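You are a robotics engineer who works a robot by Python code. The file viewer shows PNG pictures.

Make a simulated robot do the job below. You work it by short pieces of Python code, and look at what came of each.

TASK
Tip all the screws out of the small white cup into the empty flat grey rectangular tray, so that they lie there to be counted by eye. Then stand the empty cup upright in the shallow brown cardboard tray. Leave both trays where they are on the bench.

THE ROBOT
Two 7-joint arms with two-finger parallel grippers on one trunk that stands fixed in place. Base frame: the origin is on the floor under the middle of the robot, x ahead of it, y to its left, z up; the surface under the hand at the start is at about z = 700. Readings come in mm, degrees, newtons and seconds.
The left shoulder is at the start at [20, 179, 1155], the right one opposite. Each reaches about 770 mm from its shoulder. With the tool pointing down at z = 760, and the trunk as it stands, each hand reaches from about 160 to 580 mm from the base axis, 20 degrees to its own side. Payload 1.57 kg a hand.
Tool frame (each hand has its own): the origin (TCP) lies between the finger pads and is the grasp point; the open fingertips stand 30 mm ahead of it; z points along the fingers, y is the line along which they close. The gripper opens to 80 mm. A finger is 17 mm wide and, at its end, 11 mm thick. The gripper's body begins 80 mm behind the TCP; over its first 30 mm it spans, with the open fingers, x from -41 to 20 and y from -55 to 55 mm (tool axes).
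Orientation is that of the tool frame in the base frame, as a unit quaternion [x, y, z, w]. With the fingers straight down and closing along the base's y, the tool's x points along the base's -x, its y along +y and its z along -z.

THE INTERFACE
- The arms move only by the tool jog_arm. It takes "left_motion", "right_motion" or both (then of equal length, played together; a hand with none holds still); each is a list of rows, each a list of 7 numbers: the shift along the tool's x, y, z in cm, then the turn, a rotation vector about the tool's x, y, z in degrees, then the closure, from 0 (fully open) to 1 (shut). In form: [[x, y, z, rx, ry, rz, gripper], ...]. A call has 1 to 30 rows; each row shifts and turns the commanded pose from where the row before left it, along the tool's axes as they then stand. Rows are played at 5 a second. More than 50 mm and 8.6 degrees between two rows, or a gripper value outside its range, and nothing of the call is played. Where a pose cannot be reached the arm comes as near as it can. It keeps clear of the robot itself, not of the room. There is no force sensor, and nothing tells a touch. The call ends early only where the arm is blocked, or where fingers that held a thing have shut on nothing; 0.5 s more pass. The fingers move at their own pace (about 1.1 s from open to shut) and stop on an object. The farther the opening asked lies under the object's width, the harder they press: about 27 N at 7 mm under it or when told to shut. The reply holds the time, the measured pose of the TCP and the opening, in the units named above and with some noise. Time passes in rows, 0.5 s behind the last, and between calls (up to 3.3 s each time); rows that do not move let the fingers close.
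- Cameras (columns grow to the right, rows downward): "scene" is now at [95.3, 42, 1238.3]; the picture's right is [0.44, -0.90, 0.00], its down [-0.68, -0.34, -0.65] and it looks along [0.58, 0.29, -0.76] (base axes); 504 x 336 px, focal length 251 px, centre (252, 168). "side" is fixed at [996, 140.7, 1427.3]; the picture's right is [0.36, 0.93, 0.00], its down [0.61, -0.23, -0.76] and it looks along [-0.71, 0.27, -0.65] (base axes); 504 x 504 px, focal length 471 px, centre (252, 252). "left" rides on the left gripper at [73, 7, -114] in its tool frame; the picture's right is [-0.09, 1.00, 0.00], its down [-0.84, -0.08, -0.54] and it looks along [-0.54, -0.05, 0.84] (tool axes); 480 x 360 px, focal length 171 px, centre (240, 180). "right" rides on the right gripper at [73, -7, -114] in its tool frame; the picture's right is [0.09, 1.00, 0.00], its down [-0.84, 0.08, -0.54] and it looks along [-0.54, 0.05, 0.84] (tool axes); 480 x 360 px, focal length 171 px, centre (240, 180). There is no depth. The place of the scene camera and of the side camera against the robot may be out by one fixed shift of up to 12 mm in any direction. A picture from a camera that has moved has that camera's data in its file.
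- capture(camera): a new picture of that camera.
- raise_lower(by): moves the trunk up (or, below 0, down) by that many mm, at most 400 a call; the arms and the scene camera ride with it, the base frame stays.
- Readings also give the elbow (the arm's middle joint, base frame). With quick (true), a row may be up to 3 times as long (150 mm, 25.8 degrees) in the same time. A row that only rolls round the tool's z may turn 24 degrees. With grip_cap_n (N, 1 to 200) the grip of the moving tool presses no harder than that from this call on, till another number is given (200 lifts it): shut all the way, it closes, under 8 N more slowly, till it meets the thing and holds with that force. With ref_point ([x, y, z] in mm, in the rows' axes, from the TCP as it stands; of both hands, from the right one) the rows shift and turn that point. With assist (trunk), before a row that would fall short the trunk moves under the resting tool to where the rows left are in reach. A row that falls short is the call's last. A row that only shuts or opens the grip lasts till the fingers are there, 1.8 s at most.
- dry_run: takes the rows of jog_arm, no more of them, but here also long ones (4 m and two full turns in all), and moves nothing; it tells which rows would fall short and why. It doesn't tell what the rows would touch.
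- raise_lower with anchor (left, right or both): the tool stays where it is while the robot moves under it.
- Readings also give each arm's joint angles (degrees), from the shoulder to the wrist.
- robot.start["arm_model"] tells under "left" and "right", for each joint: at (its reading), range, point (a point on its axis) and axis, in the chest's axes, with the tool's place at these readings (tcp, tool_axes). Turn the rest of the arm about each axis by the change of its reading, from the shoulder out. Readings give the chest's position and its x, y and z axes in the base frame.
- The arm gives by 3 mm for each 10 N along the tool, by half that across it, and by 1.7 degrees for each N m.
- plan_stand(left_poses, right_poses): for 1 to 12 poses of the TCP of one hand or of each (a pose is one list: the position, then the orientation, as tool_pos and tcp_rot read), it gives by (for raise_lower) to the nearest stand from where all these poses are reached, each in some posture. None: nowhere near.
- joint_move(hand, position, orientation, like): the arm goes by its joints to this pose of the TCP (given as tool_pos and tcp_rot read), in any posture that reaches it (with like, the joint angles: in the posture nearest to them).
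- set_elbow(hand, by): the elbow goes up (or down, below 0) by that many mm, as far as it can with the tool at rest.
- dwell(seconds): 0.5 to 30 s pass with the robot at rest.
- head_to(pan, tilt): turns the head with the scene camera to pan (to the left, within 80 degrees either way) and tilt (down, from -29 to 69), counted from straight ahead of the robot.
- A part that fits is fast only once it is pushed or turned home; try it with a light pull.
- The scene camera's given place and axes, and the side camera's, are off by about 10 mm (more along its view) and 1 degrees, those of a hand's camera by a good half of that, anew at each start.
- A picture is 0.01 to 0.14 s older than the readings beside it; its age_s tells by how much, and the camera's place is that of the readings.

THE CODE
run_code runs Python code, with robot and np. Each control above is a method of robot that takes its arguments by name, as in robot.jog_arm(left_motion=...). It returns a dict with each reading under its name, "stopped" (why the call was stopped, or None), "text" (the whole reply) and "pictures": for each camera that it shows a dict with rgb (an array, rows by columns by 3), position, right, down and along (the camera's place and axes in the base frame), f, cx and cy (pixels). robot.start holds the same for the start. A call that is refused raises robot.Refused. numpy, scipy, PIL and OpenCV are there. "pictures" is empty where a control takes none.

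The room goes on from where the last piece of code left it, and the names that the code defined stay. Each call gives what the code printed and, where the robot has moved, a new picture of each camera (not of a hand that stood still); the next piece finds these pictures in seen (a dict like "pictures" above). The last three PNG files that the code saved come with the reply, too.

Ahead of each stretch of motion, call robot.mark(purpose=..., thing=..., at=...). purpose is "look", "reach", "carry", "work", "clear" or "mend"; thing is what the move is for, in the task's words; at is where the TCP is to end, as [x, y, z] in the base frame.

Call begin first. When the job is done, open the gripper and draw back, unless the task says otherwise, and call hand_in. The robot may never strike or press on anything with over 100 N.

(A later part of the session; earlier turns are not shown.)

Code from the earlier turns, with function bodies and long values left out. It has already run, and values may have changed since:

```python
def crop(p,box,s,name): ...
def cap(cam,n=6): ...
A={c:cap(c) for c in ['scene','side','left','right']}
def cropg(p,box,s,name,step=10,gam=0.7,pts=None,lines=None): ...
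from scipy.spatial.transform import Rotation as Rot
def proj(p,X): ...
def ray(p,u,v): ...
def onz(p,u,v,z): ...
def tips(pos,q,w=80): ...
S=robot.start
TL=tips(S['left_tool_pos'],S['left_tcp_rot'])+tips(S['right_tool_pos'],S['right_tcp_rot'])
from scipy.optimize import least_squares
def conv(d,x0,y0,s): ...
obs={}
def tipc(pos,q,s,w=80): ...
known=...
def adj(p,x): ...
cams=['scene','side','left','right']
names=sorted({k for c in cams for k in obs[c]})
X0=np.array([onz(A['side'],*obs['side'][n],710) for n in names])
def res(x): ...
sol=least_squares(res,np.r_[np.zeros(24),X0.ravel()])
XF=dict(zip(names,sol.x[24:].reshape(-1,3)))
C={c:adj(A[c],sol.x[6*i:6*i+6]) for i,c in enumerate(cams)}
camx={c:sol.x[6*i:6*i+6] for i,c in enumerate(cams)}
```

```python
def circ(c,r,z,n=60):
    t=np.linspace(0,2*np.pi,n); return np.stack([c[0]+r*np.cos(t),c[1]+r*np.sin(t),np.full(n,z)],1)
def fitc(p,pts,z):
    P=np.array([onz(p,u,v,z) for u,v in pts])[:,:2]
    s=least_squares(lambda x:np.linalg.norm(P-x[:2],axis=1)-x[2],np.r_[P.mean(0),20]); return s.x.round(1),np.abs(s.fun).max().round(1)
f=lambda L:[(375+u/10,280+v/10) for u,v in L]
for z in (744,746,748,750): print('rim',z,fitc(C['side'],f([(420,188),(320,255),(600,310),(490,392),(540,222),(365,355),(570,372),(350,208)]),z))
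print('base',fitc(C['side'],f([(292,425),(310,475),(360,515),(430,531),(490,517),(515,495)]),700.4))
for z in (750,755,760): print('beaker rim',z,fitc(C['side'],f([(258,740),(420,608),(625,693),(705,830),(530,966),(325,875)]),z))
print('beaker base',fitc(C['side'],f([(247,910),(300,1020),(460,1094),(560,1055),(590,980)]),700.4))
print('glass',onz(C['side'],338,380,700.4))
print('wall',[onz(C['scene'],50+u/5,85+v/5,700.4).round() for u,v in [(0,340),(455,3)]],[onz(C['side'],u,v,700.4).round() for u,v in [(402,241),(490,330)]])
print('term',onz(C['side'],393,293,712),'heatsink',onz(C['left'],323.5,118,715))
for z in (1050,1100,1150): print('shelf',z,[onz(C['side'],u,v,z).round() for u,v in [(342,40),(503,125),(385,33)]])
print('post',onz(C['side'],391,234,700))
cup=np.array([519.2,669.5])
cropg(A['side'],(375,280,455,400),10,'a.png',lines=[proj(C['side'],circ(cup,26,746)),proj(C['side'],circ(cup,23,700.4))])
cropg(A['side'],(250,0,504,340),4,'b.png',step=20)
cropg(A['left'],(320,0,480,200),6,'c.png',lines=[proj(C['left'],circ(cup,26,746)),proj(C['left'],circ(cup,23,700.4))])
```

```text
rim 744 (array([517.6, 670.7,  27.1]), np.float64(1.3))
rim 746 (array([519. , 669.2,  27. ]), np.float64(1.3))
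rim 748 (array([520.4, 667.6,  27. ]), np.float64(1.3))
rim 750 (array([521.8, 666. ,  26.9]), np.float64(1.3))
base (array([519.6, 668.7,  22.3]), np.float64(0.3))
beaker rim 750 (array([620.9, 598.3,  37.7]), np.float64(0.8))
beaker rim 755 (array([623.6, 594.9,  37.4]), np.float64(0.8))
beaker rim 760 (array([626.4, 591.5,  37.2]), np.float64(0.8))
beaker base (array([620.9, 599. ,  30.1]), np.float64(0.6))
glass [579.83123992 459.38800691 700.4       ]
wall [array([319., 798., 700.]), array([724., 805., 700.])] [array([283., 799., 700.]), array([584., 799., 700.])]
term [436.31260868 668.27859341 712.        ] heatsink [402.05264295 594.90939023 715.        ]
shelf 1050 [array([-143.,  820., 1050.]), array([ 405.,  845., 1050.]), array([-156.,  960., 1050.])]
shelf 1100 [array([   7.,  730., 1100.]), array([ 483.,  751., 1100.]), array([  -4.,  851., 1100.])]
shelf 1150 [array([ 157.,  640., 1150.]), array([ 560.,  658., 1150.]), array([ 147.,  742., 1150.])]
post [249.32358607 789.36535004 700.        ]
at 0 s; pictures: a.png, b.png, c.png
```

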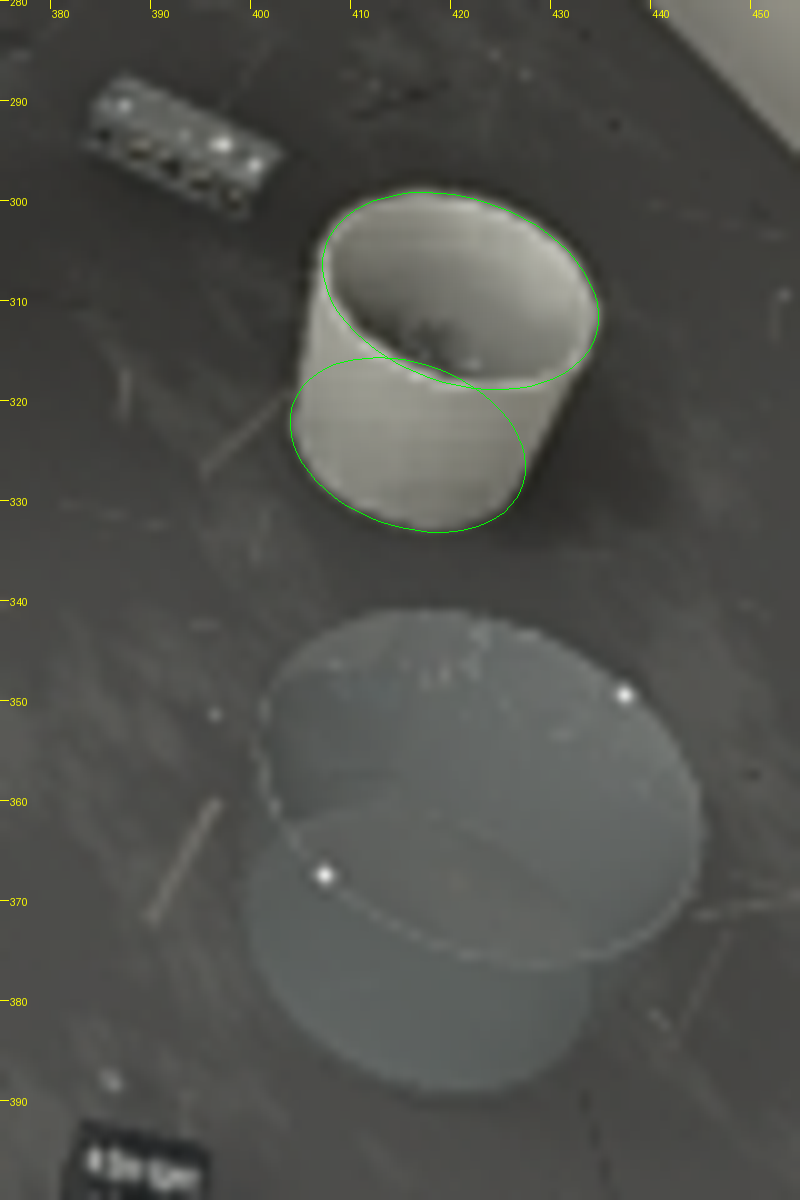

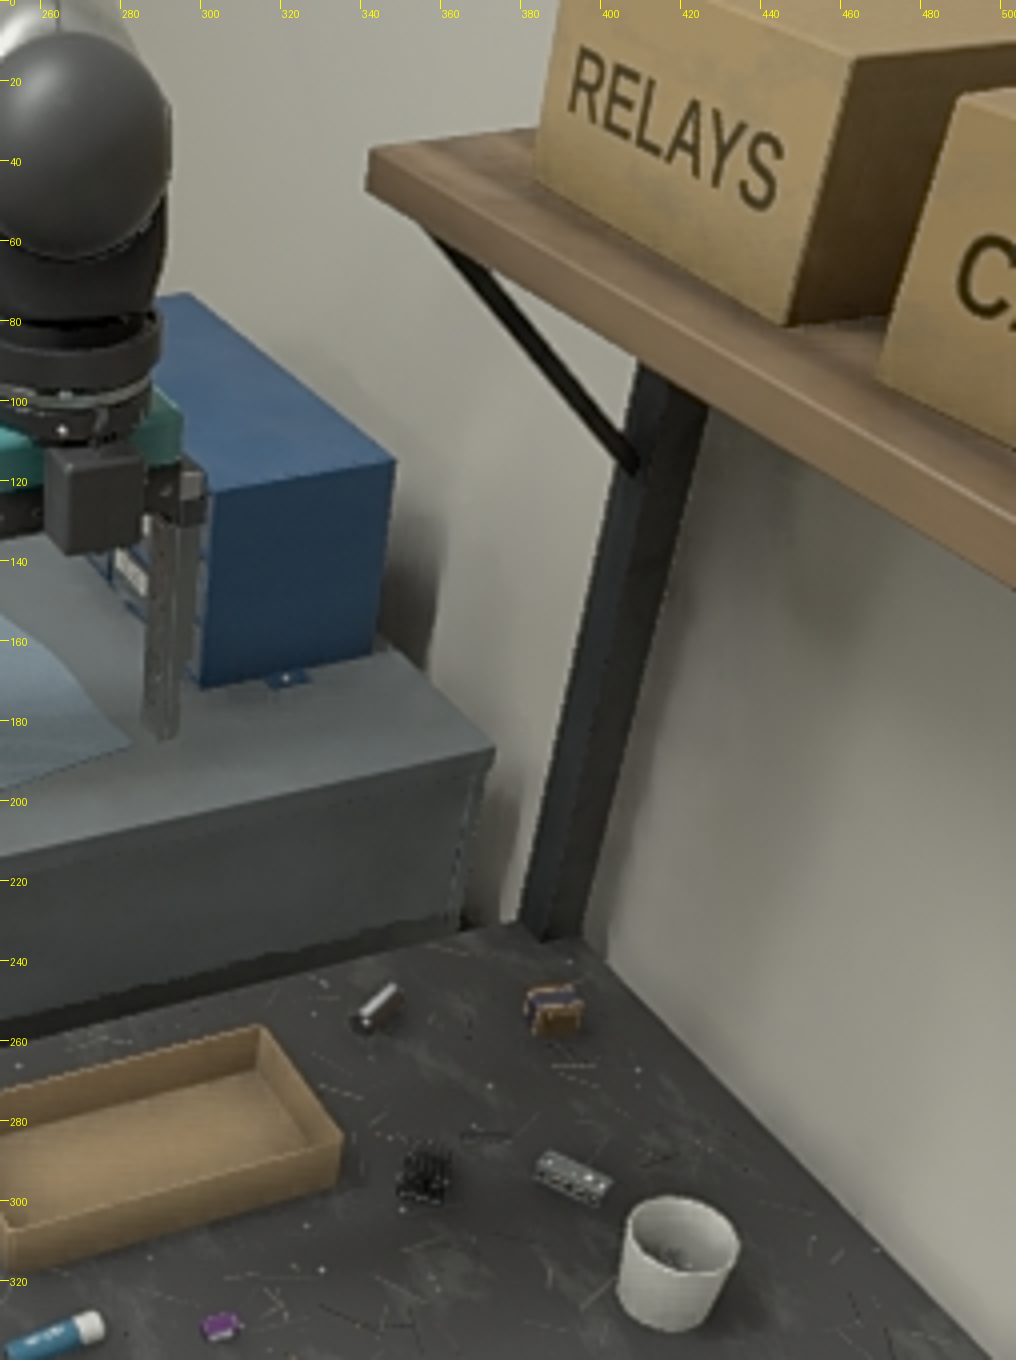

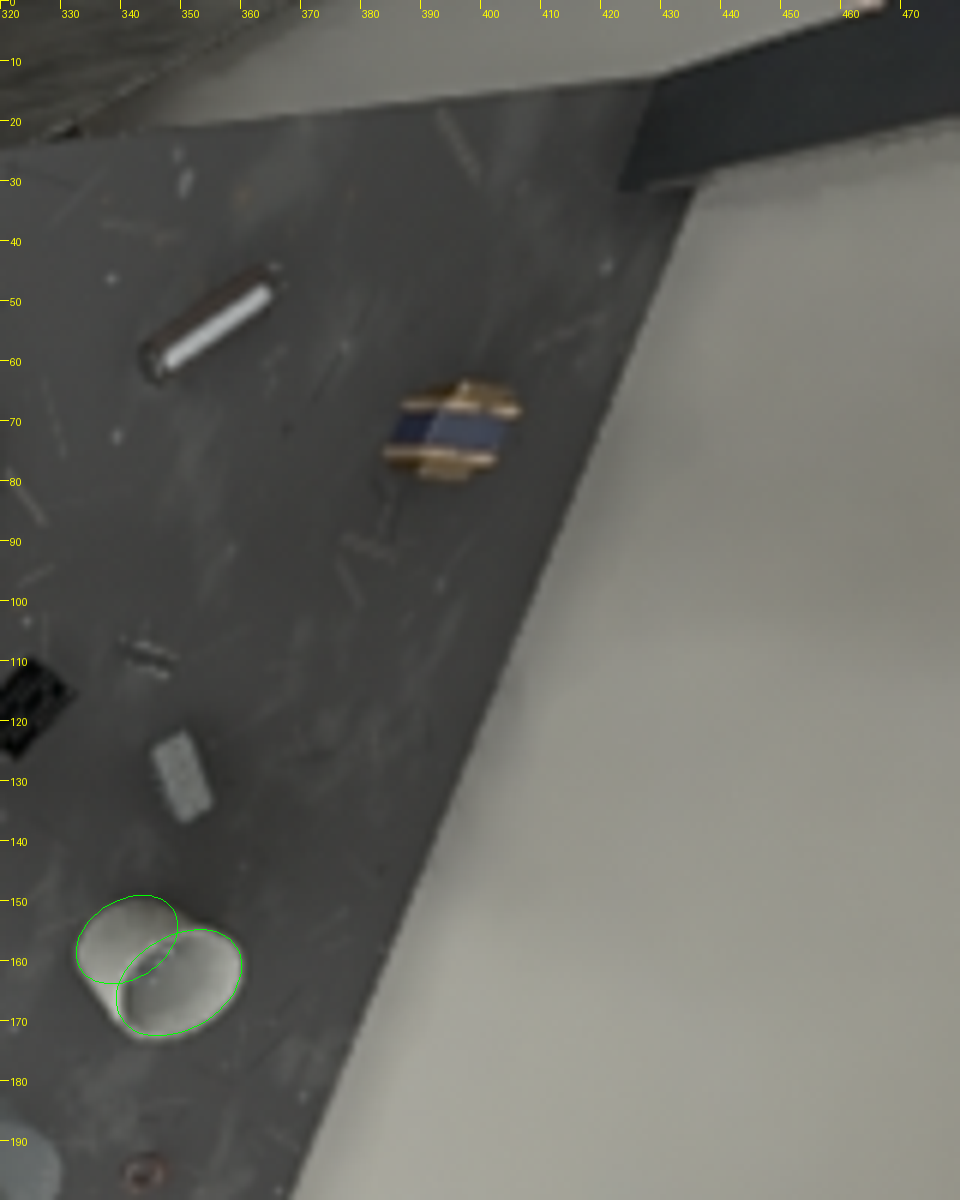

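```python
def ony(p,u,v,y):
    d=ray(p,u,v); o=np.asarray(p['position']); return o+d*(y-o[1])/d[1]
for y in (780,800,820):
    c=ony(C['side'],373.5,187,y); print('cab',c.round(),onz(C['side'],183,228,c[2]).round(),onz(C['side'],138,128,c[2]).round(),'blue',onz(C['side'],300,172,c[2]).round(),onz(C['side'],343,163,c[2]).round(),ony(C['side'],349,115,y-20).round())
print('table',[onz(C['side'],u,v,700.4).round() for u,v in [(63,307),(75,490),(240,268)]])
AM=S['arm_model']
def fk(q,hand='left',chest=np.array([0,0.5,1155.2]),full=False):
    m=AM[hand]; R=np.eye(3); t=np.zeros(3); pts=[];axs=[]
    for i in range(7):
        a=np.array(m['axis'][i]);a=a/np.linalg.norm(a); p=np.array(m['point'][i])
        pts.append(R@p+t+chest); axs.append(R@a)
        Ri=Rot.from_rotvec(a*np.radians(q[i]-m['at'][i])).as_matrix()
        t=R@(p-Ri@p)+t; R=R@Ri
    P=R@np.array(m['tcp'])+t+chest; RR=R@np.array(m['tool_axes']).T
    return (P,RR,np.array(pts),np.array(axs)) if full else (P,RR)
rng=np.array(AM['left']['range'])
def ik(P,R,q0,chest,w=0.02):
    def r(q):
        p,RR=fk(q,chest=chest)
        return np.r_[p-P,3*np.degrees((Rot.from_matrix(RR)*R.inv()).as_rotvec()),w*(q-q0),0.5*((q-rng.mean(1))/(np.ptp(rng,axis=1)/2))**5]
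    s=least_squares(r,np.clip(q0,rng[:,0]+.1,rng[:,1]-.1),bounds=(rng[:,0],rng[:,1]))
    return s.x,np.linalg.norm(s.fun[:6])
def ori(az,pitch,roll=0):
    a,p=np.radians([az,pitch])
    z=np.array([np.cos(a)*np.cos(p),np.sin(a)*np.cos(p),-np.sin(p)])
    x=np.array([np.cos(a)*np.sin(p),np.sin(a)*np.sin(p),np.cos(p)])
    return Rot.from_matrix(np.stack([x,np.cross(z,x),z],1))*Rot.from_euler('z',roll,degrees=True)
print(ori(0,90,180).as_quat(), ori(0,0,90).apply([1,0,0]))
def sim(keys,q,dz,n=8):
    ch=np.array([0,0.5,1155.2+dz])
    for a,b in zip(keys[:-1],keys[1:]):
        for s in np.linspace(0,1,n+1)[1:]:
            k=np.array(a)*(1-s)+np.array(b)*s
            q,e=ik(k[:3],ori(*k[3:]),q,ch)
            if s in (0.5,1): print(k.round(),q.round(),round(e,1),fk(q,chest=ch,full=True)[2][3].round())
    return q
q0=np.array(S['left_joint angles'])
for r0 in (180,-180):
    print(r0)
    sim([[373,395,1031-140,0,90,r0],[470,620,790,45,30,0],[513,663,736,45,30,0],[480,600,810,45,30,0],[430,235,800,20,30,0],[430,235,785,20,20,170],[343,460,790,20,30,0],[343,460,739,20,30,0]],q0,-140)
print(robot.plan_stand(left_poses=[[513,663,736,*ori(45,30).as_quat()],[430,235,785,*ori(20,20,170).as_quat()],[343,460,739,*ori(20,30).as_quat()]]))
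```

```text
cab [157. 780. 785.] [152. 290. 785.] [-385.  287.  785.] blue [ 25. 638. 785.] [ 24. 767. 785.] [ 32. 760. 926.]
cab [131. 800. 765.] [126. 295. 765.] [-428.  292.  765.] blue [ -5. 654. 765.] [ -6. 787. 765.] [  1. 780. 910.]
cab [105. 820. 745.] [ 99. 300. 745.] [-471.  296.  745.] blue [-35. 670. 745.] [-36. 806. 745.] [-30. 800. 894.]
table [array([217.,   7., 700.]), array([611.,  -1., 700.]), array([234., 395., 700.])]
[ 6.12323400e-17 -1.00000000e+00  1.87469973e-33 -3.06161700e-17] [ 0.00000000e+00 -1.00000000e+00  3.33066907e-16]
180
[422. 508. 840.  22.  60.  90.] [-15.  95.  12.  95.  78. -61. 124.] 0.0 [  55.  469. 1037.]
[470. 620. 790.  45.  30.   0.] [ 33.  19.  45.  81.  -4. -57. 172.] 0.0 [182. 294. 800.]
[492. 642. 763.  45.  30.   0.] [ 45.  16.  59.  66. -10. -46. 156.] 0.0 [225. 283. 834.]
[513. 663. 736.  45.  30.   0.] [ 54.  21.  68.  46. -16. -32. 149.] 0.0 [237. 309. 868.]
[496. 632. 773.  45.  30.   0.] [ 56.  10.  73.  69. -18. -44. 142.] 0.0 [259. 256. 865.]
[480. 600. 810.  45.  30.   0.] [ 60.   2.  74.  85. -21. -53. 137.] 0.0 [275. 215. 876.]
[455. 418. 805.  32.  30.   0.] [ 39. -23.  56. 119. -13. -68. 141.] 0.0 [206.  88. 809.]
[430. 235. 800.  20.  30.   0.] [  3. -22.  10. 136. -21. -72. 172.] 0.0 [ 64.  75. 746.]
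[430. 235. 792.  20.  25.  85.] [ -2.  12.  -9. 135. -21. -75. 126.] 0.0 [ 38. 238. 729.]
[430. 235. 785.  20.  20. 170.] [  5.  41. -31. 133. -25. -80.  75.] 0.0 [ 66. 358. 788.]
[386. 348. 788.  20.  25.  85.] [-17.  23.  16. 138.   3. -63. 121.] 0.0 [-33. 301. 754.]
[343. 460. 790.  20.  30.   0.] [  1.   5.  54. 129.  31. -80. 157.] 0.0 [ 42. 230. 728.]
[343. 460. 764.  20.  30.   0.] [  4.  -1.  57. 127.  30. -78. 148.] 0.0 [ 57. 200. 726.]
[343. 460. 739.  20.  30.   0.] [  5.  -4.  59. 123.  31. -74. 143.] 0.0 [ 59. 183. 725.]
-180
[422. 508. 840.  22.  60. -90.] [-20.  93.  18.  95.  77. -62. -57.] 0.0 [  54.  470. 1031.]
[470. 620. 790.  45.  30.   0.] [-56. 111.  16.  81.  21. -35. -65.] 0.0 [ 126.  450. 1053.]
[492. 642. 763.  45.  30.   0.] [-66. 127.   0.  68.  12. -23. -30.] 6.0 [ 192.  412. 1061.]
[513. 663. 736.  45.  30.   0.] [-66. 126.   0.  66.  11. -17. -30.] 44.5 [ 188.  415. 1059.]
[496. 632. 773.  45.  30.   0.] [-66. 129.   0.  69.  16. -24. -33.] 0.0 [ 198.  407. 1065.]
[480. 600. 810.  45.  30.   0.] [-49. 128.  -6.  85.  20. -32. -41.] 0.0 [ 171.  412. 1108.]
[455. 418. 805.  32.  30.   0.] [-44. 128.   2. 119.  13. -58. -43.] 0.0 [ 164.  410. 1125.]
[430. 235. 800.  20.  30.   0.] [-61. 141.  26. 136.  18. -82. -40.] 0.0 [ 238.  353. 1105.]
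[430. 235. 792.  20.  25.  85.] [ -64.  147.   22.  135.   13.  -88. -117.] 0.0 [ 257.  330. 1099.]
[430. 235. 785.  20.  20. 170.] [ -62.  147.    3.  134.  -13.  -84. -172.] 66.8 [ 250.  337. 1105.]
[386. 348. 788.  20.  25.  85.] [ -47.  113.   -0.  138.  -11.  -73. -135.] 0.0 [ 121.  449. 1071.]
[343. 460. 790.  20.  30.   0.] [  4. 115. -55. 129. -25. -44. -41.] 0.0 [  30.  453. 1118.]
[343. 460. 764.  20.  30.   0.] [  2. 110. -56. 127. -27. -46. -42.] 0.0 [  33.  462. 1092.]
[343. 460. 739.  20.  30.   0.] [  1. 105. -56. 123. -29. -47. -43.] 0.0 [  35.  467. 1066.]
{'stopped': None, 'text': 'by: -200.0', 'by': -200.0, 'pictures': {}}
at 0 s; pictures: scene, side
```

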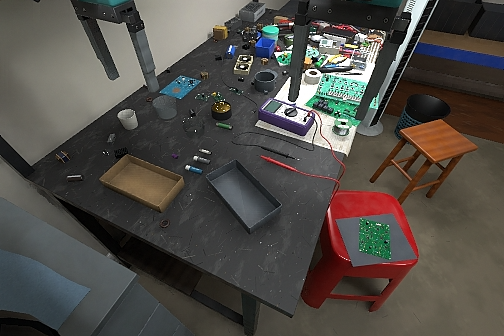

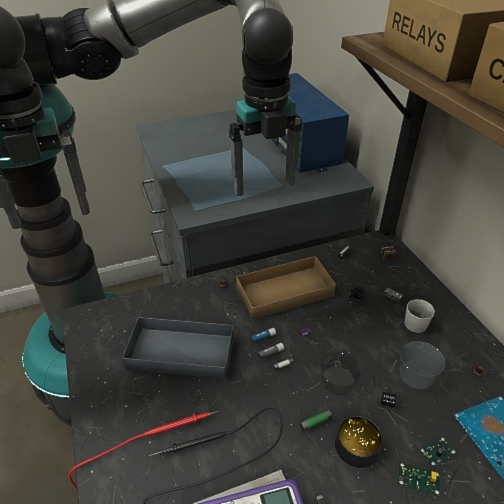

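```python
def boxpts(x,y,z,d=4):
    g=[np.linspace(a,b,max(2,int(abs(b-a)/d)+1)) for a,b in (x,y,z)]
    return np.stack(np.meshgrid(*g),-1).reshape(-1,3)
def hand(w):
    H={}
    H['fing']=np.vstack([boxpts((-9,9),(s*w/2,s*(w/2+13)),(-80,30),3) for s in (-1,1)])
    H['body']=np.vstack([boxpts((-20,20),(-55,55),(-135,-80),6),boxpts((-41,-20),(-22,22),(-135,-80),6)])
    t=np.linspace(0,2*np.pi,24)
    H['wrist']=np.vstack([np.stack([40*np.cos(t),40*np.sin(t),np.full(24,z)],1) for z in range(-250,-130,10)])
    u=np.random.RandomState(0).randn(200,3); H['cam']=np.array([73,7,-114])+30*u/np.linalg.norm(u,axis=1)[:,None]
    return H
def dwall(P,corn,top):
    d=1e9
    for a,b in zip(corn,np.roll(corn,-1,0)):
        ab=b-a; s=np.clip((P[:,:2]-a)@ab/(ab@ab),0,1)
        h=np.linalg.norm(P[:,:2]-a-s[:,None]*ab,axis=1); d=min(d,np.hypot(h,np.maximum(P[:,2]-top,0)).min())
    return d
BC=np.array([XF[n][:2] for n in ['B1','B2','B3','B4']]); GC=np.array([XF[n][:2] for n in ['G1','G2','G3','G4']])
print(BC.mean(0),GC.mean(0))
for th in (28,32):
  for az in (30,45,60,75,90):
    for c in ([343,460],[348,480]):
        R=ori(az,th); tcp=np.r_[c,703+29]-R.apply([0,0,10])
        print(th,az,c,[{k:round(dwall(tcp+R.apply(v),BC,735.5)) for k,v in hand(w).items() if k!='cam'} for w in (66,80)], round((tcp+R.apply(hand(60)['fing']))[:,2].min()))
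for dz in (-120,-160):
  print(dz)
  sim([[373,395,1031+dz,0,90,-180],[465,615,780,45,30,0],[513,663,735,45,30,0],[480,600,810,45,30,0],[420,215,800,-35,30,0],[420,215,785,-35,15,-175],[400,300,810,0,30,0],[343,460,790,60,30,0],[343,460,739,60,30,0]],q0,dz)
```

```text
[342.80086085 459.78209125] [419.83297694 210.62843867]
28 30 [343, 460] [{'fing': 2, 'body': 21, 'wrist': 74}, {'fing': 1, 'body': 21, 'wrist': 74}] 715
28 30 [348, 480] [{'fing': 2, 'body': 19, 'wrist': 70}, {'fing': 0, 'body': 19, 'wrist': 70}] 715
28 45 [343, 460] [{'fing': 0, 'body': 5, 'wrist': 61}, {'fing': 0, 'body': 5, 'wrist': 61}] 715
28 45 [348, 480] [{'fing': 0, 'body': 3, 'wrist': 51}, {'fing': 0, 'body': 3, 'wrist': 51}] 715
28 60 [343, 460] [{'fing': 0, 'body': 3, 'wrist': 55}, {'fing': 0, 'body': 3, 'wrist': 55}] 715
28 60 [348, 480] [{'fing': 0, 'body': 4, 'wrist': 41}, {'fing': 0, 'body': 4, 'wrist': 41}] 715
28 75 [343, 460] [{'fing': 0, 'body': 3, 'wrist': 59}, {'fing': 0, 'body': 3, 'wrist': 59}] 715
28 75 [348, 480] [{'fing': 0, 'body': 9, 'wrist': 44}, {'fing': 0, 'body': 9, 'wrist': 44}] 715
28 90 [343, 460] [{'fing': 3, 'body': 5, 'wrist': 66}, {'fing': 0, 'body': 5, 'wrist': 66}] 715
28 90 [348, 480] [{'fing': 1, 'body': 9, 'wrist': 49}, {'fing': 1, 'body': 9, 'wrist': 49}] 715
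32 30 [343, 460] [{'fing': 4, 'body': 26, 'wrist': 78}, {'fing': 2, 'body': 26, 'wrist': 78}] 714
32 30 [348, 480] [{'fing': 2, 'body': 21, 'wrist': 75}, {'fing': 0, 'body': 21, 'wrist': 75}] 714
32 45 [343, 460] [{'fing': 1, 'body': 10, 'wrist': 65}, {'fing': 0, 'body': 10, 'wrist': 65}] 714
32 45 [348, 480] [{'fing': 0, 'body': 9, 'wrist': 58}, {'fing': 0, 'body': 9, 'wrist': 58}] 714
32 60 [343, 460] [{'fing': 0, 'body': 9, 'wrist': 60}, {'fing': 0, 'body': 9, 'wrist': 60}] 714
32 60 [348, 480] [{'fing': 0, 'body': 10, 'wrist': 48}, {'fing': 0, 'body': 10, 'wrist': 48}] 714
32 75 [343, 460] [{'fing': 0, 'body': 9, 'wrist': 63}, {'fing': 0, 'body': 9, 'wrist': 63}] 714
32 75 [348, 480] [{'fing': 0, 'body': 13, 'wrist': 51}, {'fing': 0, 'body': 13, 'wrist': 51}] 714
32 90 [343, 460] [{'fing': 3, 'body': 10, 'wrist': 69}, {'fing': 0, 'body': 10, 'wrist': 69}] 714
32 90 [348, 480] [{'fing': 1, 'body': 16, 'wrist': 55}, {'fing': 1, 'body': 16, 'wrist': 55}] 714
-120
[419. 505. 846.  22.  60. -90.] [-21.  92.  18.  97.  75. -61. -55.] 0.0 [  52.  470. 1044.]
[465. 615. 780.  45.  30.   0.] [-63. 113.  16.  80.  14. -35. -54.] 0.0 [ 139.  445. 1065.]
[489. 639. 758.  45.  30.   0.] [-66. 126.   0.  71.   9. -24. -28.] 20.7 [ 187.  416. 1079.]
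[513. 663. 735.  45.  30.   0.] [-66. 125.   0.  67.   8. -18. -28.] 58.3 [ 184.  418. 1077.]
[496. 632. 772.  45.  30.   0.] [-66. 128.   0.  70.  13. -24. -30.] 12.5 [ 195.  409. 1082.]
[480. 600. 810.  45.  30.   0.] [-54. 128.  -4.  83.  17. -32. -37.] 0.0 [ 180.  411. 1115.]
[450. 408. 805.   5.  30.   0.] [-31. 112. -12. 115. -22. -31. -45.] 0.0 [  97.  452. 1109.]
[420. 215. 800. -35.  30.   0.] [-50. 109.  12. 124. -48. -14. -47.] 0.0 [ 113.  454. 1078.]
[420. 215. 792. -35.  22. -88.] [-66. 103.  26. 121. -70. -18.  55.] 0.0 [ 100.  461. 1043.]
[ 420.  215.  785.  -35.   15. -175.] [-66. 114.  12. 117. -81. -42. 156.] 0.0 [ 146.  442. 1061.]
[410. 258. 798. -18.  22. -88.] [-51. 131. -10. 129. -51. -58.  63.] 0.0 [ 184.  403. 1131.]
[400. 300. 810.   0.  30.   0.] [-45. 142. -16. 136. -27. -62. -20.] 0.0 [ 198.  364. 1177.]
[372. 380. 800.  30.  30.   0.] [-45. 127.  -8. 137.   0. -74. -32.] 0.0 [ 162.  414. 1139.]
[343. 460. 790.  60.  30.   0.] [-49. 121.   2. 128.  24. -83. -32.] 0.0 [ 154.  428. 1113.]
[343. 460. 764.  60.  30.   0.] [-58. 123.   5. 125.  23. -83. -27.] 0.0 [ 170.  423. 1097.]
[343. 460. 739.  60.  30.   0.] [-65. 127.   7. 121.  22. -82. -22.] 0.0 [ 192.  412. 1084.]
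-160
[419. 505. 826.  22.  60. -90.] [-19.  92.  19.  96.  76. -64. -57.] 0.0 [  52.  470. 1006.]
[465. 615. 780.  45.  30.   0.] [-52. 108.  15.  84.  22. -37. -70.] 0.0 [ 113.  454. 1034.]
[489. 639. 758.  45.  30.   0.] [-65. 119.  14.  69.  21. -26. -54.] 0.0 [ 164.  432. 1031.]
[513. 663. 735.  45.  30.   0.] [-66. 127.   0.  64.  13. -17. -32.] 32.4 [ 191.  413. 1040.]
[496. 632. 772.  45.  30.   0.] [-61. 129.  -2.  71.  19. -24. -37.] 0.0 [ 192.  408. 1059.]
[480. 600. 810.  45.  30.   0.] [-45. 128.  -8.  86.  24. -31. -45.] 0.0 [ 164.  411. 1101.]
[450. 408. 805.   5.  30.   0.] [-17. 114. -20. 118. -13. -27. -53.] 0.0 [  77.  450. 1092.]
[420. 215. 800. -35.  30.   0.] [-33. 108.   3. 127. -30.  -9. -61.] 0.0 [  95.  455. 1058.]
[420. 215. 792. -35.  22. -88.] [-65.  94.  36. 126. -29.  -7.  13.] 0.1 [ 64. 469. 991.]
[ 420.  215.  785.  -35.   15. -175.] [-60. 100.  21. 123. -82. -22. 152.] 0.0 [  84.  465. 1001.]
[410. 258. 798. -18.  22. -88.] [-38. 130. -15. 134. -49. -51.  62.] 0.0 [ 152.  408. 1121.]
[400. 300. 810.   0.  30.   0.] [-33. 144. -19. 140. -26. -56. -19.] 0.0 [ 168.  357. 1174.]
[372. 380. 800.  30.  30.   0.] [-32. 131. -14. 141.   5. -69. -34.] 0.0 [ 140.  405. 1138.]
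[343. 460. 790.  60.  30.   0.] [-36. 123.  -5. 132.  29. -81. -35.] 0.0 [ 136.  424. 1107.]
[343. 460. 764.  60.  30.   0.] [-44. 121.  -0. 129.  26. -83. -34.] 0.0 [ 145.  429. 1083.]
[343. 460. 739.  60.  30.   0.] [-53. 121.   4. 127.  23. -83. -30.] 0.0 [ 159.  427. 1065.]
at 0 s; pictures: none, as the robot has not moved
```

```python
def tri(L):
    M=np.zeros((3,3));b=np.zeros(3)
    for p,u,v in L:
        d=ray(p,u,v);Q=np.eye(3)-np.outer(d,d);M+=Q;b+=Q@np.asarray(p['position'])
    X=np.linalg.solve(M,b); return X.round(1),[(proj(p,X)[0]-(u,v)).round(1) for p,u,v in L]
print(tri([(C['scene'],137,275),(C['side'],183,229)]))
cropg(A['scene'],(0,180,220,336),5,'a.png')
cropg(A['side'],(120,110,380,290),4,'b.png')
for th in (30,33):
  for az in (0,10,20):
    for c in ([345,450],[350,450]):
        R=ori(az,th); tcp=np.r_[c,703+30]-R.apply([0,0,8])
        print(th,az,c,[{k:round(dwall(tcp+R.apply(v),BC,735.5)) for k,v in hand(w).items() if k!='cam'} for w in (66,80)], round((tcp+R.apply(hand(60)['fing']))[:,2].min()))
for dz in (-120,-150):
  print(dz)
  sim([[465,615,780,45,30,0],[465,615,780,45,30,0],[513,663,735,45,30,0],[480,600,810,45,30,0],[420,215,800,-30,30,0],[420,215,785,-30,15,-175],[400,300,810,-10,30,0],[345,450,790,10,30,0],[345,450,739,10,30,0]],np.array([45,65,-60,80,0,-30,-70.]),dz)
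```

```text
(array([145.4, 287.9, 774.9]), [array([-2.2, -0.8]), array([-1.3,  1.1])])
30 0 [345, 450] [{'fing': 14, 'body': 42, 'wrist': 102}, {'fing': 14, 'body': 42, 'wrist': 102}] 714
30 0 [350, 450] [{'fing': 17, 'body': 38, 'wrist': 98}, {'fing': 17, 'body': 38, 'wrist': 98}] 714
30 10 [345, 450] [{'fing': 11, 'body': 34, 'wrist': 95}, {'fing': 10, 'body': 34, 'wrist': 95}] 714
30 10 [350, 450] [{'fing': 11, 'body': 30, 'wrist': 91}, {'fing': 10, 'body': 30, 'wrist': 91}] 714
30 20 [345, 450] [{'fing': 8, 'body': 26, 'wrist': 85}, {'fing': 7, 'body': 26, 'wrist': 85}] 714
30 20 [350, 450] [{'fing': 4, 'body': 25, 'wrist': 81}, {'fing': 2, 'body': 25, 'wrist': 81}] 714
33 0 [345, 450] [{'fing': 17, 'body': 43, 'wrist': 103}, {'fing': 17, 'body': 43, 'wrist': 103}] 713
33 0 [350, 450] [{'fing': 19, 'body': 39, 'wrist': 99}, {'fing': 19, 'body': 39, 'wrist': 99}] 713
33 10 [345, 450] [{'fing': 13, 'body': 36, 'wrist': 97}, {'fing': 12, 'body': 36, 'wrist': 97}] 713
33 10 [350, 450] [{'fing': 11, 'body': 33, 'wrist': 93}, {'fing': 10, 'body': 33, 'wrist': 93}] 713
33 20 [345, 450] [{'fing': 9, 'body': 30, 'wrist': 88}, {'fing': 7, 'body': 30, 'wrist': 88}] 713
33 20 [350, 450] [{'fing': 4, 'body': 28, 'wrist': 84}, {'fing': 2, 'body': 28, 'wrist': 84}] 713
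-120
[465. 615. 780.  45.  30.   0.] [ 45.  79. -65.  80.  17. -42. -91.] 0.0 [ 86. 460. 985.]
[465. 615. 780.  45.  30.   0.] [ 45.  79. -65.  80.  17. -42. -91.] 0.0 [ 86. 460. 985.]
[489. 639. 758.  45.  30.   0.] [ 47.  70. -66.  64.  18. -34. -97.] 0.0 [117. 445. 961.]
[513. 663. 735.  45.  30.   0.] [  53.   59.  -69.   41.   24.  -23. -107.] 0.0 [162. 417. 939.]
[496. 632. 772.  45.  30.   0.] [ 50.  71. -67.  66.  20. -37. -99.] 0.0 [119. 446. 966.]
[480. 600. 810.  45.  30.   0.] [ 50.  78. -66.  83.  21. -47. -97.] 0.0 [ 92. 460. 990.]
[450. 408. 805.   8.  30.   0.] [ 44.  91. -71. 116.   6. -32. -92.] 0.0 [  42.  471. 1026.]
[420. 215. 800. -30.  30.   0.] [  49.   84.  -76.  127.   20.  -18. -124.] 0.0 [  68.  466. 1002.]
[420. 215. 792. -30.  22. -88.] [  4.  79. -34. 124.  -2. -12. -23.] 0.0 [ 48. 463. 966.]
[ 420.  215.  785.  -30.   15. -175.] [-16.  64. -11. 120.  31.  -6.  18.] 0.0 [ 11. 438. 899.]
[410. 258. 798. -20.  22. -88.] [-29.  78.  -2. 128.  -8. -19. -16.] 0.0 [ 16. 465. 969.]
[400. 300. 810. -10.  30.   0.] [ -59.   80.   33.  132.   12.  -30. -113.] 0.0 [  4. 469. 998.]
[372. 375. 800.   0.  30.   0.] [ -57.   63.   37.  130.   25.  -30. -134.] 0.0 [-66. 447. 953.]
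[345. 450. 790.  10.  30.   0.] [ -57.   53.   42.  124.   33.  -30. -145.] 0.0 [-102.  423.  929.]
[345. 450. 764.  10.  30.   0.] [ -52.   51.   36.  121.   30.  -28. -147.] 0.0 [-101.  416.  912.]
[345. 450. 739.  10.  30.   0.] [ -50.   50.   31.  118.   26.  -24. -145.] 0.0 [-98. 413. 903.]
-150
[465. 615. 780.  45.  30.   0.] [ 47.  81. -64.  83.  21. -44. -96.] 0.0 [ 80. 463. 966.]
[465. 615. 780.  45.  30.   0.] [ 47.  81. -64.  83.  21. -44. -96.] 0.0 [ 80. 463. 966.]
[489. 639. 758.  45.  30.   0.] [  49.   73.  -64.   68.   22.  -37. -102.] 0.0 [109. 451. 943.]
[513. 663. 735.  45.  30.   0.] [  53.   63.  -66.   48.   27.  -28. -111.] 0.0 [150. 429. 923.]
[496. 632. 772.  45.  30.   0.] [  52.   73.  -65.   70.   24.  -40. -104.] 0.0 [112. 451. 948.]
[480. 600. 810.  45.  30.   0.] [  52.   80.  -64.   85.   25.  -49. -102.] 0.0 [ 87. 462. 970.]
[450. 408. 805.   8.  30.   0.] [ 47.  93. -69. 118.  16. -32. -99.] 0.0 [  33.  472. 1007.]
[420. 215. 800. -30.  30.   0.] [  48.   86.  -70.  129.   34.  -20. -134.] 0.0 [ 61. 469. 982.]
[420. 215. 792. -30.  22. -88.] [ 20.  85. -48. 128.  -3. -14. -16.] 0.0 [ 53. 468. 969.]
[ 420.  215.  785.  -30.   15. -175.] [-16.  70. -10. 125.  11.  -8.  44.] 0.0 [ 18. 452. 898.]
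[410. 258. 798. -20.  22. -88.] [-49.  84.  21. 131.  -6. -20. -12.] 0.0 [ 20. 470. 970.]
[400. 300. 810. -10.  30.   0.] [ -60.   78.   42.  135.   26.  -33. -124.] 0.0 [ -7. 468. 965.]
[372. 375. 800.   0.  30.   0.] [ -55.   61.   43.  133.   37.  -36. -144.] 0.0 [-71. 443. 916.]
[345. 450. 790.  10.  30.   0.] [ -54.   51.   48.  127.   42.  -36. -153.] 0.0 [-104.  419.  892.]
[345. 450. 764.  10.  30.   0.] [ -52.   50.   42.  125.   38.  -33. -153.] 0.0 [-104.  414.  881.]
[345. 450. 739.  10.  30.   0.] [ -51.   49.   37.  122.   33.  -29. -151.] 0.0 [-102.  412.  876.]
at 0 s; pictures: a.png, b.png
```

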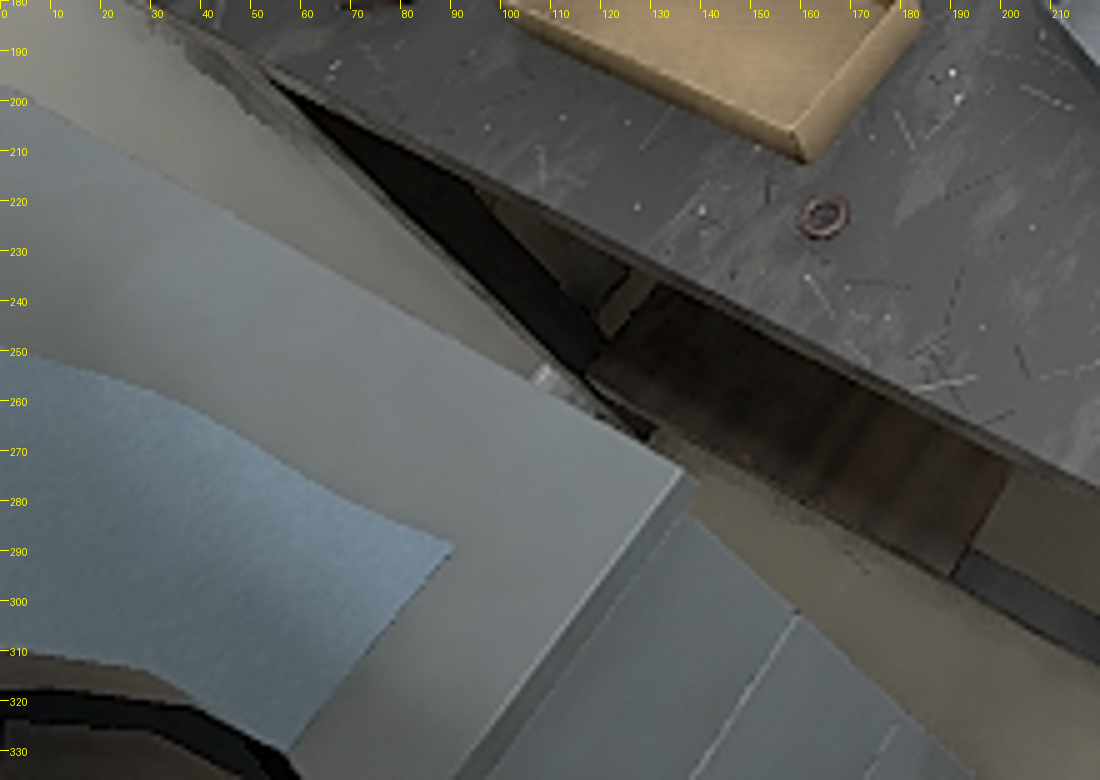

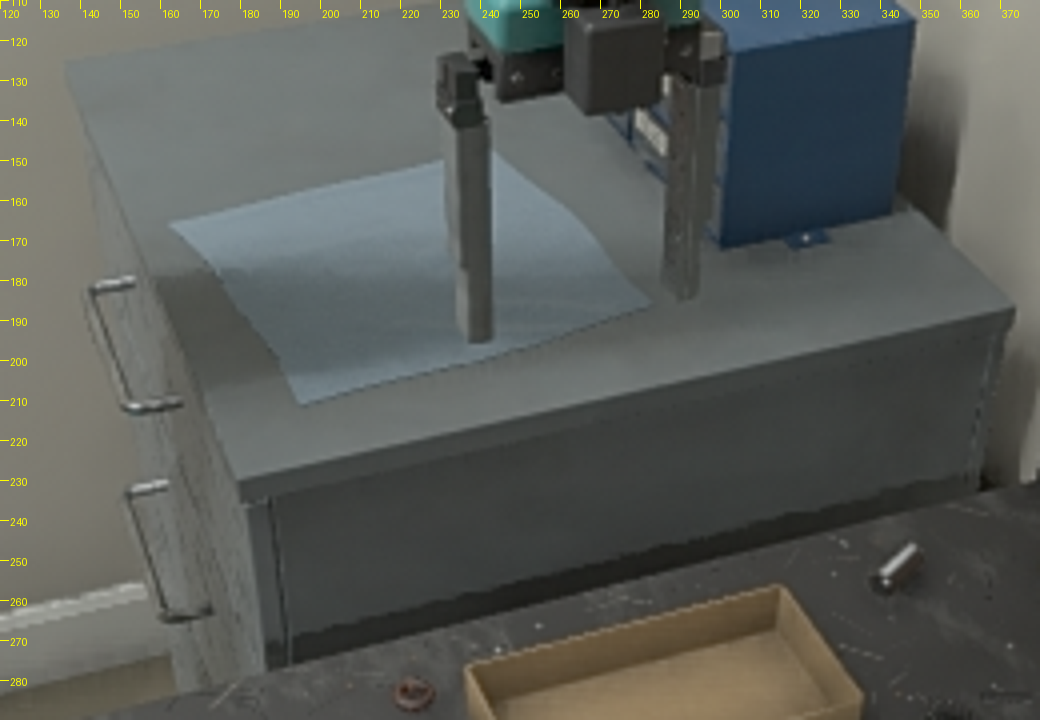

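```python
TH=31; AZ=45
cup=np.array([519.3,669.2])
Rg=ori(AZ,TH)
grasp=np.r_[cup,700.4+29]-Rg.apply([0,0,6])
pre=grasp-Rg.apply([0,0,85])+[0,0,10]
print(grasp,pre)
for k,v in hand(80).items(): print(k,(grasp+Rg.apply(v))[:,2].min().round(),round(dwall(grasp+Rg.apply(v),BC,735.5)))
ch=np.array([0,.5,1155.2-135])
for seed in ([45,79,-65,80,17,-42,-91],[25,82,-45,80,17,-42,-91]):
    qp,e=ik(pre,Rg,np.array(seed,float),ch,w=0.2); print(qp.round(),e)
    for s in np.linspace(0,1,9):
        q=q0*(1-s)+qp*s; P,R,pts,_=fk(q,chest=ch,full=True)
        allp=P+np.vstack(list(hand(80).values()))@R.T
        print(P.round(),R[:,2].round(2),'elbow',pts[3].round(),'wrist',pts[5].round(),allp[:,2].min().round())
```

```text
[515.66334713 665.56334713 732.49022845] [464.1440982  614.0440982  786.26846482]
fing 709.0 104
body 739.0 44
wrist 771.0 44
cam 824.0 131
[ 47.  81. -65.  82.  22. -43. -96.] 0.30354085227059635
[373. 395. 897.] [-0.  0. -1.] elbow [ 107.  436. 1131.] wrist [ 373.  395. 1107.] 867.0
[373. 469. 888.] [ 0.11  0.14 -0.98] elbow [  82.  448. 1120.] wrist [ 351.  440. 1095.] 850.0
[367. 534. 876.] [ 0.18  0.27 -0.94] elbow [  61.  458. 1102.] wrist [ 330.  476. 1074.] 830.0
[361. 585. 859.] [ 0.23  0.39 -0.89] elbow [  47.  465. 1081.] wrist [ 313.  502. 1046.] 808.0
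[360. 621. 839.] [ 0.27  0.49 -0.83] elbow [  41.  469. 1057.] wrist [ 303.  518. 1013.] 784.0
[369. 641. 818.] [ 0.33  0.56 -0.76] elbow [  41.  471. 1033.] wrist [301. 523. 978.] 764.0
[390. 647. 801.] [ 0.4   0.61 -0.69] elbow [  49.  471. 1011.] wrist [306. 519. 945.] 752.0
[423. 637. 790.] [ 0.49  0.63 -0.6 ] elbow [ 62. 468. 993.] wrist [319. 506. 916.] 751.0
[464. 614. 786.] [ 0.61  0.61 -0.51] elbow [ 81. 463. 979.] wrist [337. 487. 894.] 763.0
[  31.   79.  -44.   83.   21.  -45. -101.] 0.5049188442896501
[373. 395. 897.] [-0.  0. -1.] elbow [ 107.  436. 1131.] wrist [ 373.  395. 1107.] 867.0
[378. 463. 887.] [ 0.11  0.13 -0.98] elbow [  85.  448. 1117.] wrist [ 354.  436. 1094.] 849.0
[376. 524. 876.] [ 0.19  0.26 -0.95] elbow [  67.  458. 1099.] wrist [ 336.  469. 1074.] 830.0
[374. 573. 861.] [ 0.25  0.38 -0.89] elbow [  54.  465. 1077.] wrist [ 321.  494. 1048.] 810.0
[375. 610. 844.] [ 0.3   0.47 -0.83] elbow [  47.  469. 1053.] wrist [ 312.  511. 1017.] 789.0
[383. 633. 825.] [ 0.36  0.55 -0.76] elbow [  46.  471. 1029.] wrist [308. 517. 984.] 771.0
[400. 641. 808.] [ 0.42  0.6  -0.68] elbow [  51.  470. 1005.] wrist [312. 515. 951.] 759.0
[428. 635. 795.] [ 0.51  0.62 -0.6 ] elbow [ 61. 467. 983.] wrist [321. 505. 920.] 756.0
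[464. 614. 786.] [ 0.61  0.61 -0.51] elbow [ 77. 461. 964.] wrist [336. 487. 894.] 763.0
at 0 s; pictures: none, as the robot has not moved
```

```python
pre=grasp-Rg.apply([0,0,85])+[0,0,18]
robot.mark(purpose='reach',thing='small white cup',at=grasp.round(1).tolist())
r=robot.raise_lower(by=-135); print(r['text'])
if r['stopped'] is None:
    r=robot.joint_move(hand='left',position=pre.tolist(),orientation=Rg.as_quat().tolist(),like=[45,81,-63,83,22,-44,-96]); print(r['text'])
```

```text
clock: 2.1
left_tool_pos: [371.7, 394.8, 897.1]
left_tcp_rot: [0.001, 1.0, 0.0, 0.0]
left_gripper_width: 80.2
left_joint angles: [-27.3, 116.2, 23.6, 94.4, 112.7, -82.5, 14.3]
left_elbow: [108.3, 436.2, 1132.7]
right_tool_pos: [395.3, 64.1, 936.1]
right_tcp_rot: [0.0, 1.0, 0.001, 0.001]
right_gripper_width: 80.0
right_joint angles: [112.9, 6.6, -95.9, 80.3, -67.1, 90.7, -107.2]
right_elbow: [290.4, -185.6, 1130.9]
trunk travel left (down, up): [-73.0, 497.0]
chest position: [-0.1, 0.1, 1019.0]
chest axes: [[1.0, 0.0, 0.0], [0.0, 1.0, 0.0], [0.0, 0.0, 1.0]]
head pan, tilt: [26.2, 49.4]
clock: 5.2
left_tool_pos: [464.7, 613.8, 792.5]
left_tcp_rot: [0.803, 0.332, 0.457, -0.19]
left_gripper_width: 80.2
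left_joint angles: [44.0, 80.9, -60.1, 83.1, 22.7, -44.3, -98.3]
left_elbow: [76.2, 460.5, 979.1]
right_tool_pos: [395.4, 63.6, 935.4]
right_tcp_rot: [0.0, 1.0, 0.001, 0.001]
right_gripper_width: 80.0
right_joint angles: [112.9, 6.6, -96.0, 80.3, -67.1, 90.6, -107.2]
right_elbow: [290.4, -185.6, 1130.9]
trunk travel left (down, up): [-73.0, 497.0]
chest position: [-0.1, 0.1, 1018.8]
chest axes: [[1.0, 0.0, 0.0], [0.0, 1.0, 0.0], [0.0, 0.0, 1.0]]
head pan, tilt: [26.2, 49.4]
at 5 s; pictures: scene, right, left, side
```

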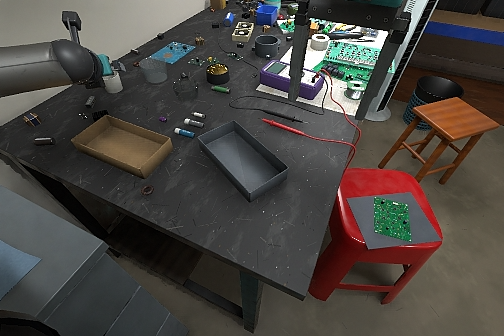

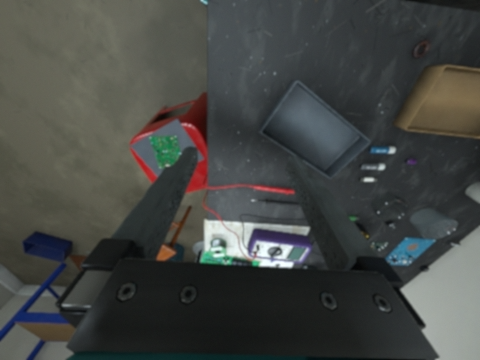

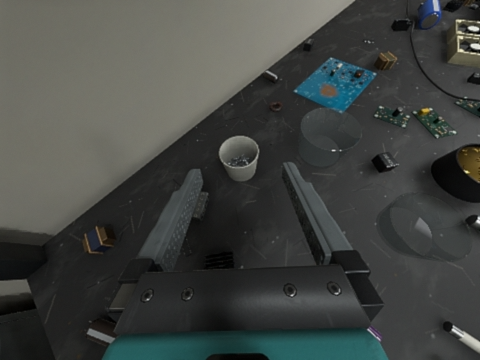

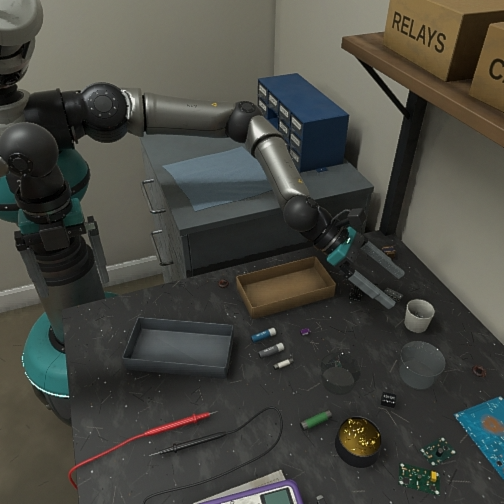

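```python
last=r
B={c:cap(c) for c in ['scene','side','left']}
R0=Rot.from_quat(S['left_tcp_rot'])
def adjleft(p,r):
    R=Rot.from_quat(r['left_tcp_rot'])*R0.inv()
    return adj(p,np.r_[R.apply(camx['left'][:3]),R.apply(camx['left'][3:])])
pl=adjleft(B['left'],last)
TL=tips(last['left_tool_pos'],last['left_tcp_rot'])
cropg(B['left'],(170,110,320,210),8,'a.png',lines=[proj(pl,circ(cup,26.3,746)),proj(pl,circ(cup,22.3,700.4))]+[proj(pl,t) for t in TL])
Rl=Rot.from_quat(last['left_tcp_rot']); cp=np.array(last['left_tool_pos'])+Rl.apply(hand(80)['cam'])
cropg(B['side'],(280,190,440,340),7,'b.png',lines=[proj(C['side'],t) for t in TL],pts=proj(C['side'],cp))
ps=adj(B['scene'],camx['scene'])
cropg(B['scene'],(0,0,150,120),7,'c.png',pts=proj(ps,cp))
```

```text
at 5 s; pictures: a.png, b.png, c.png
```

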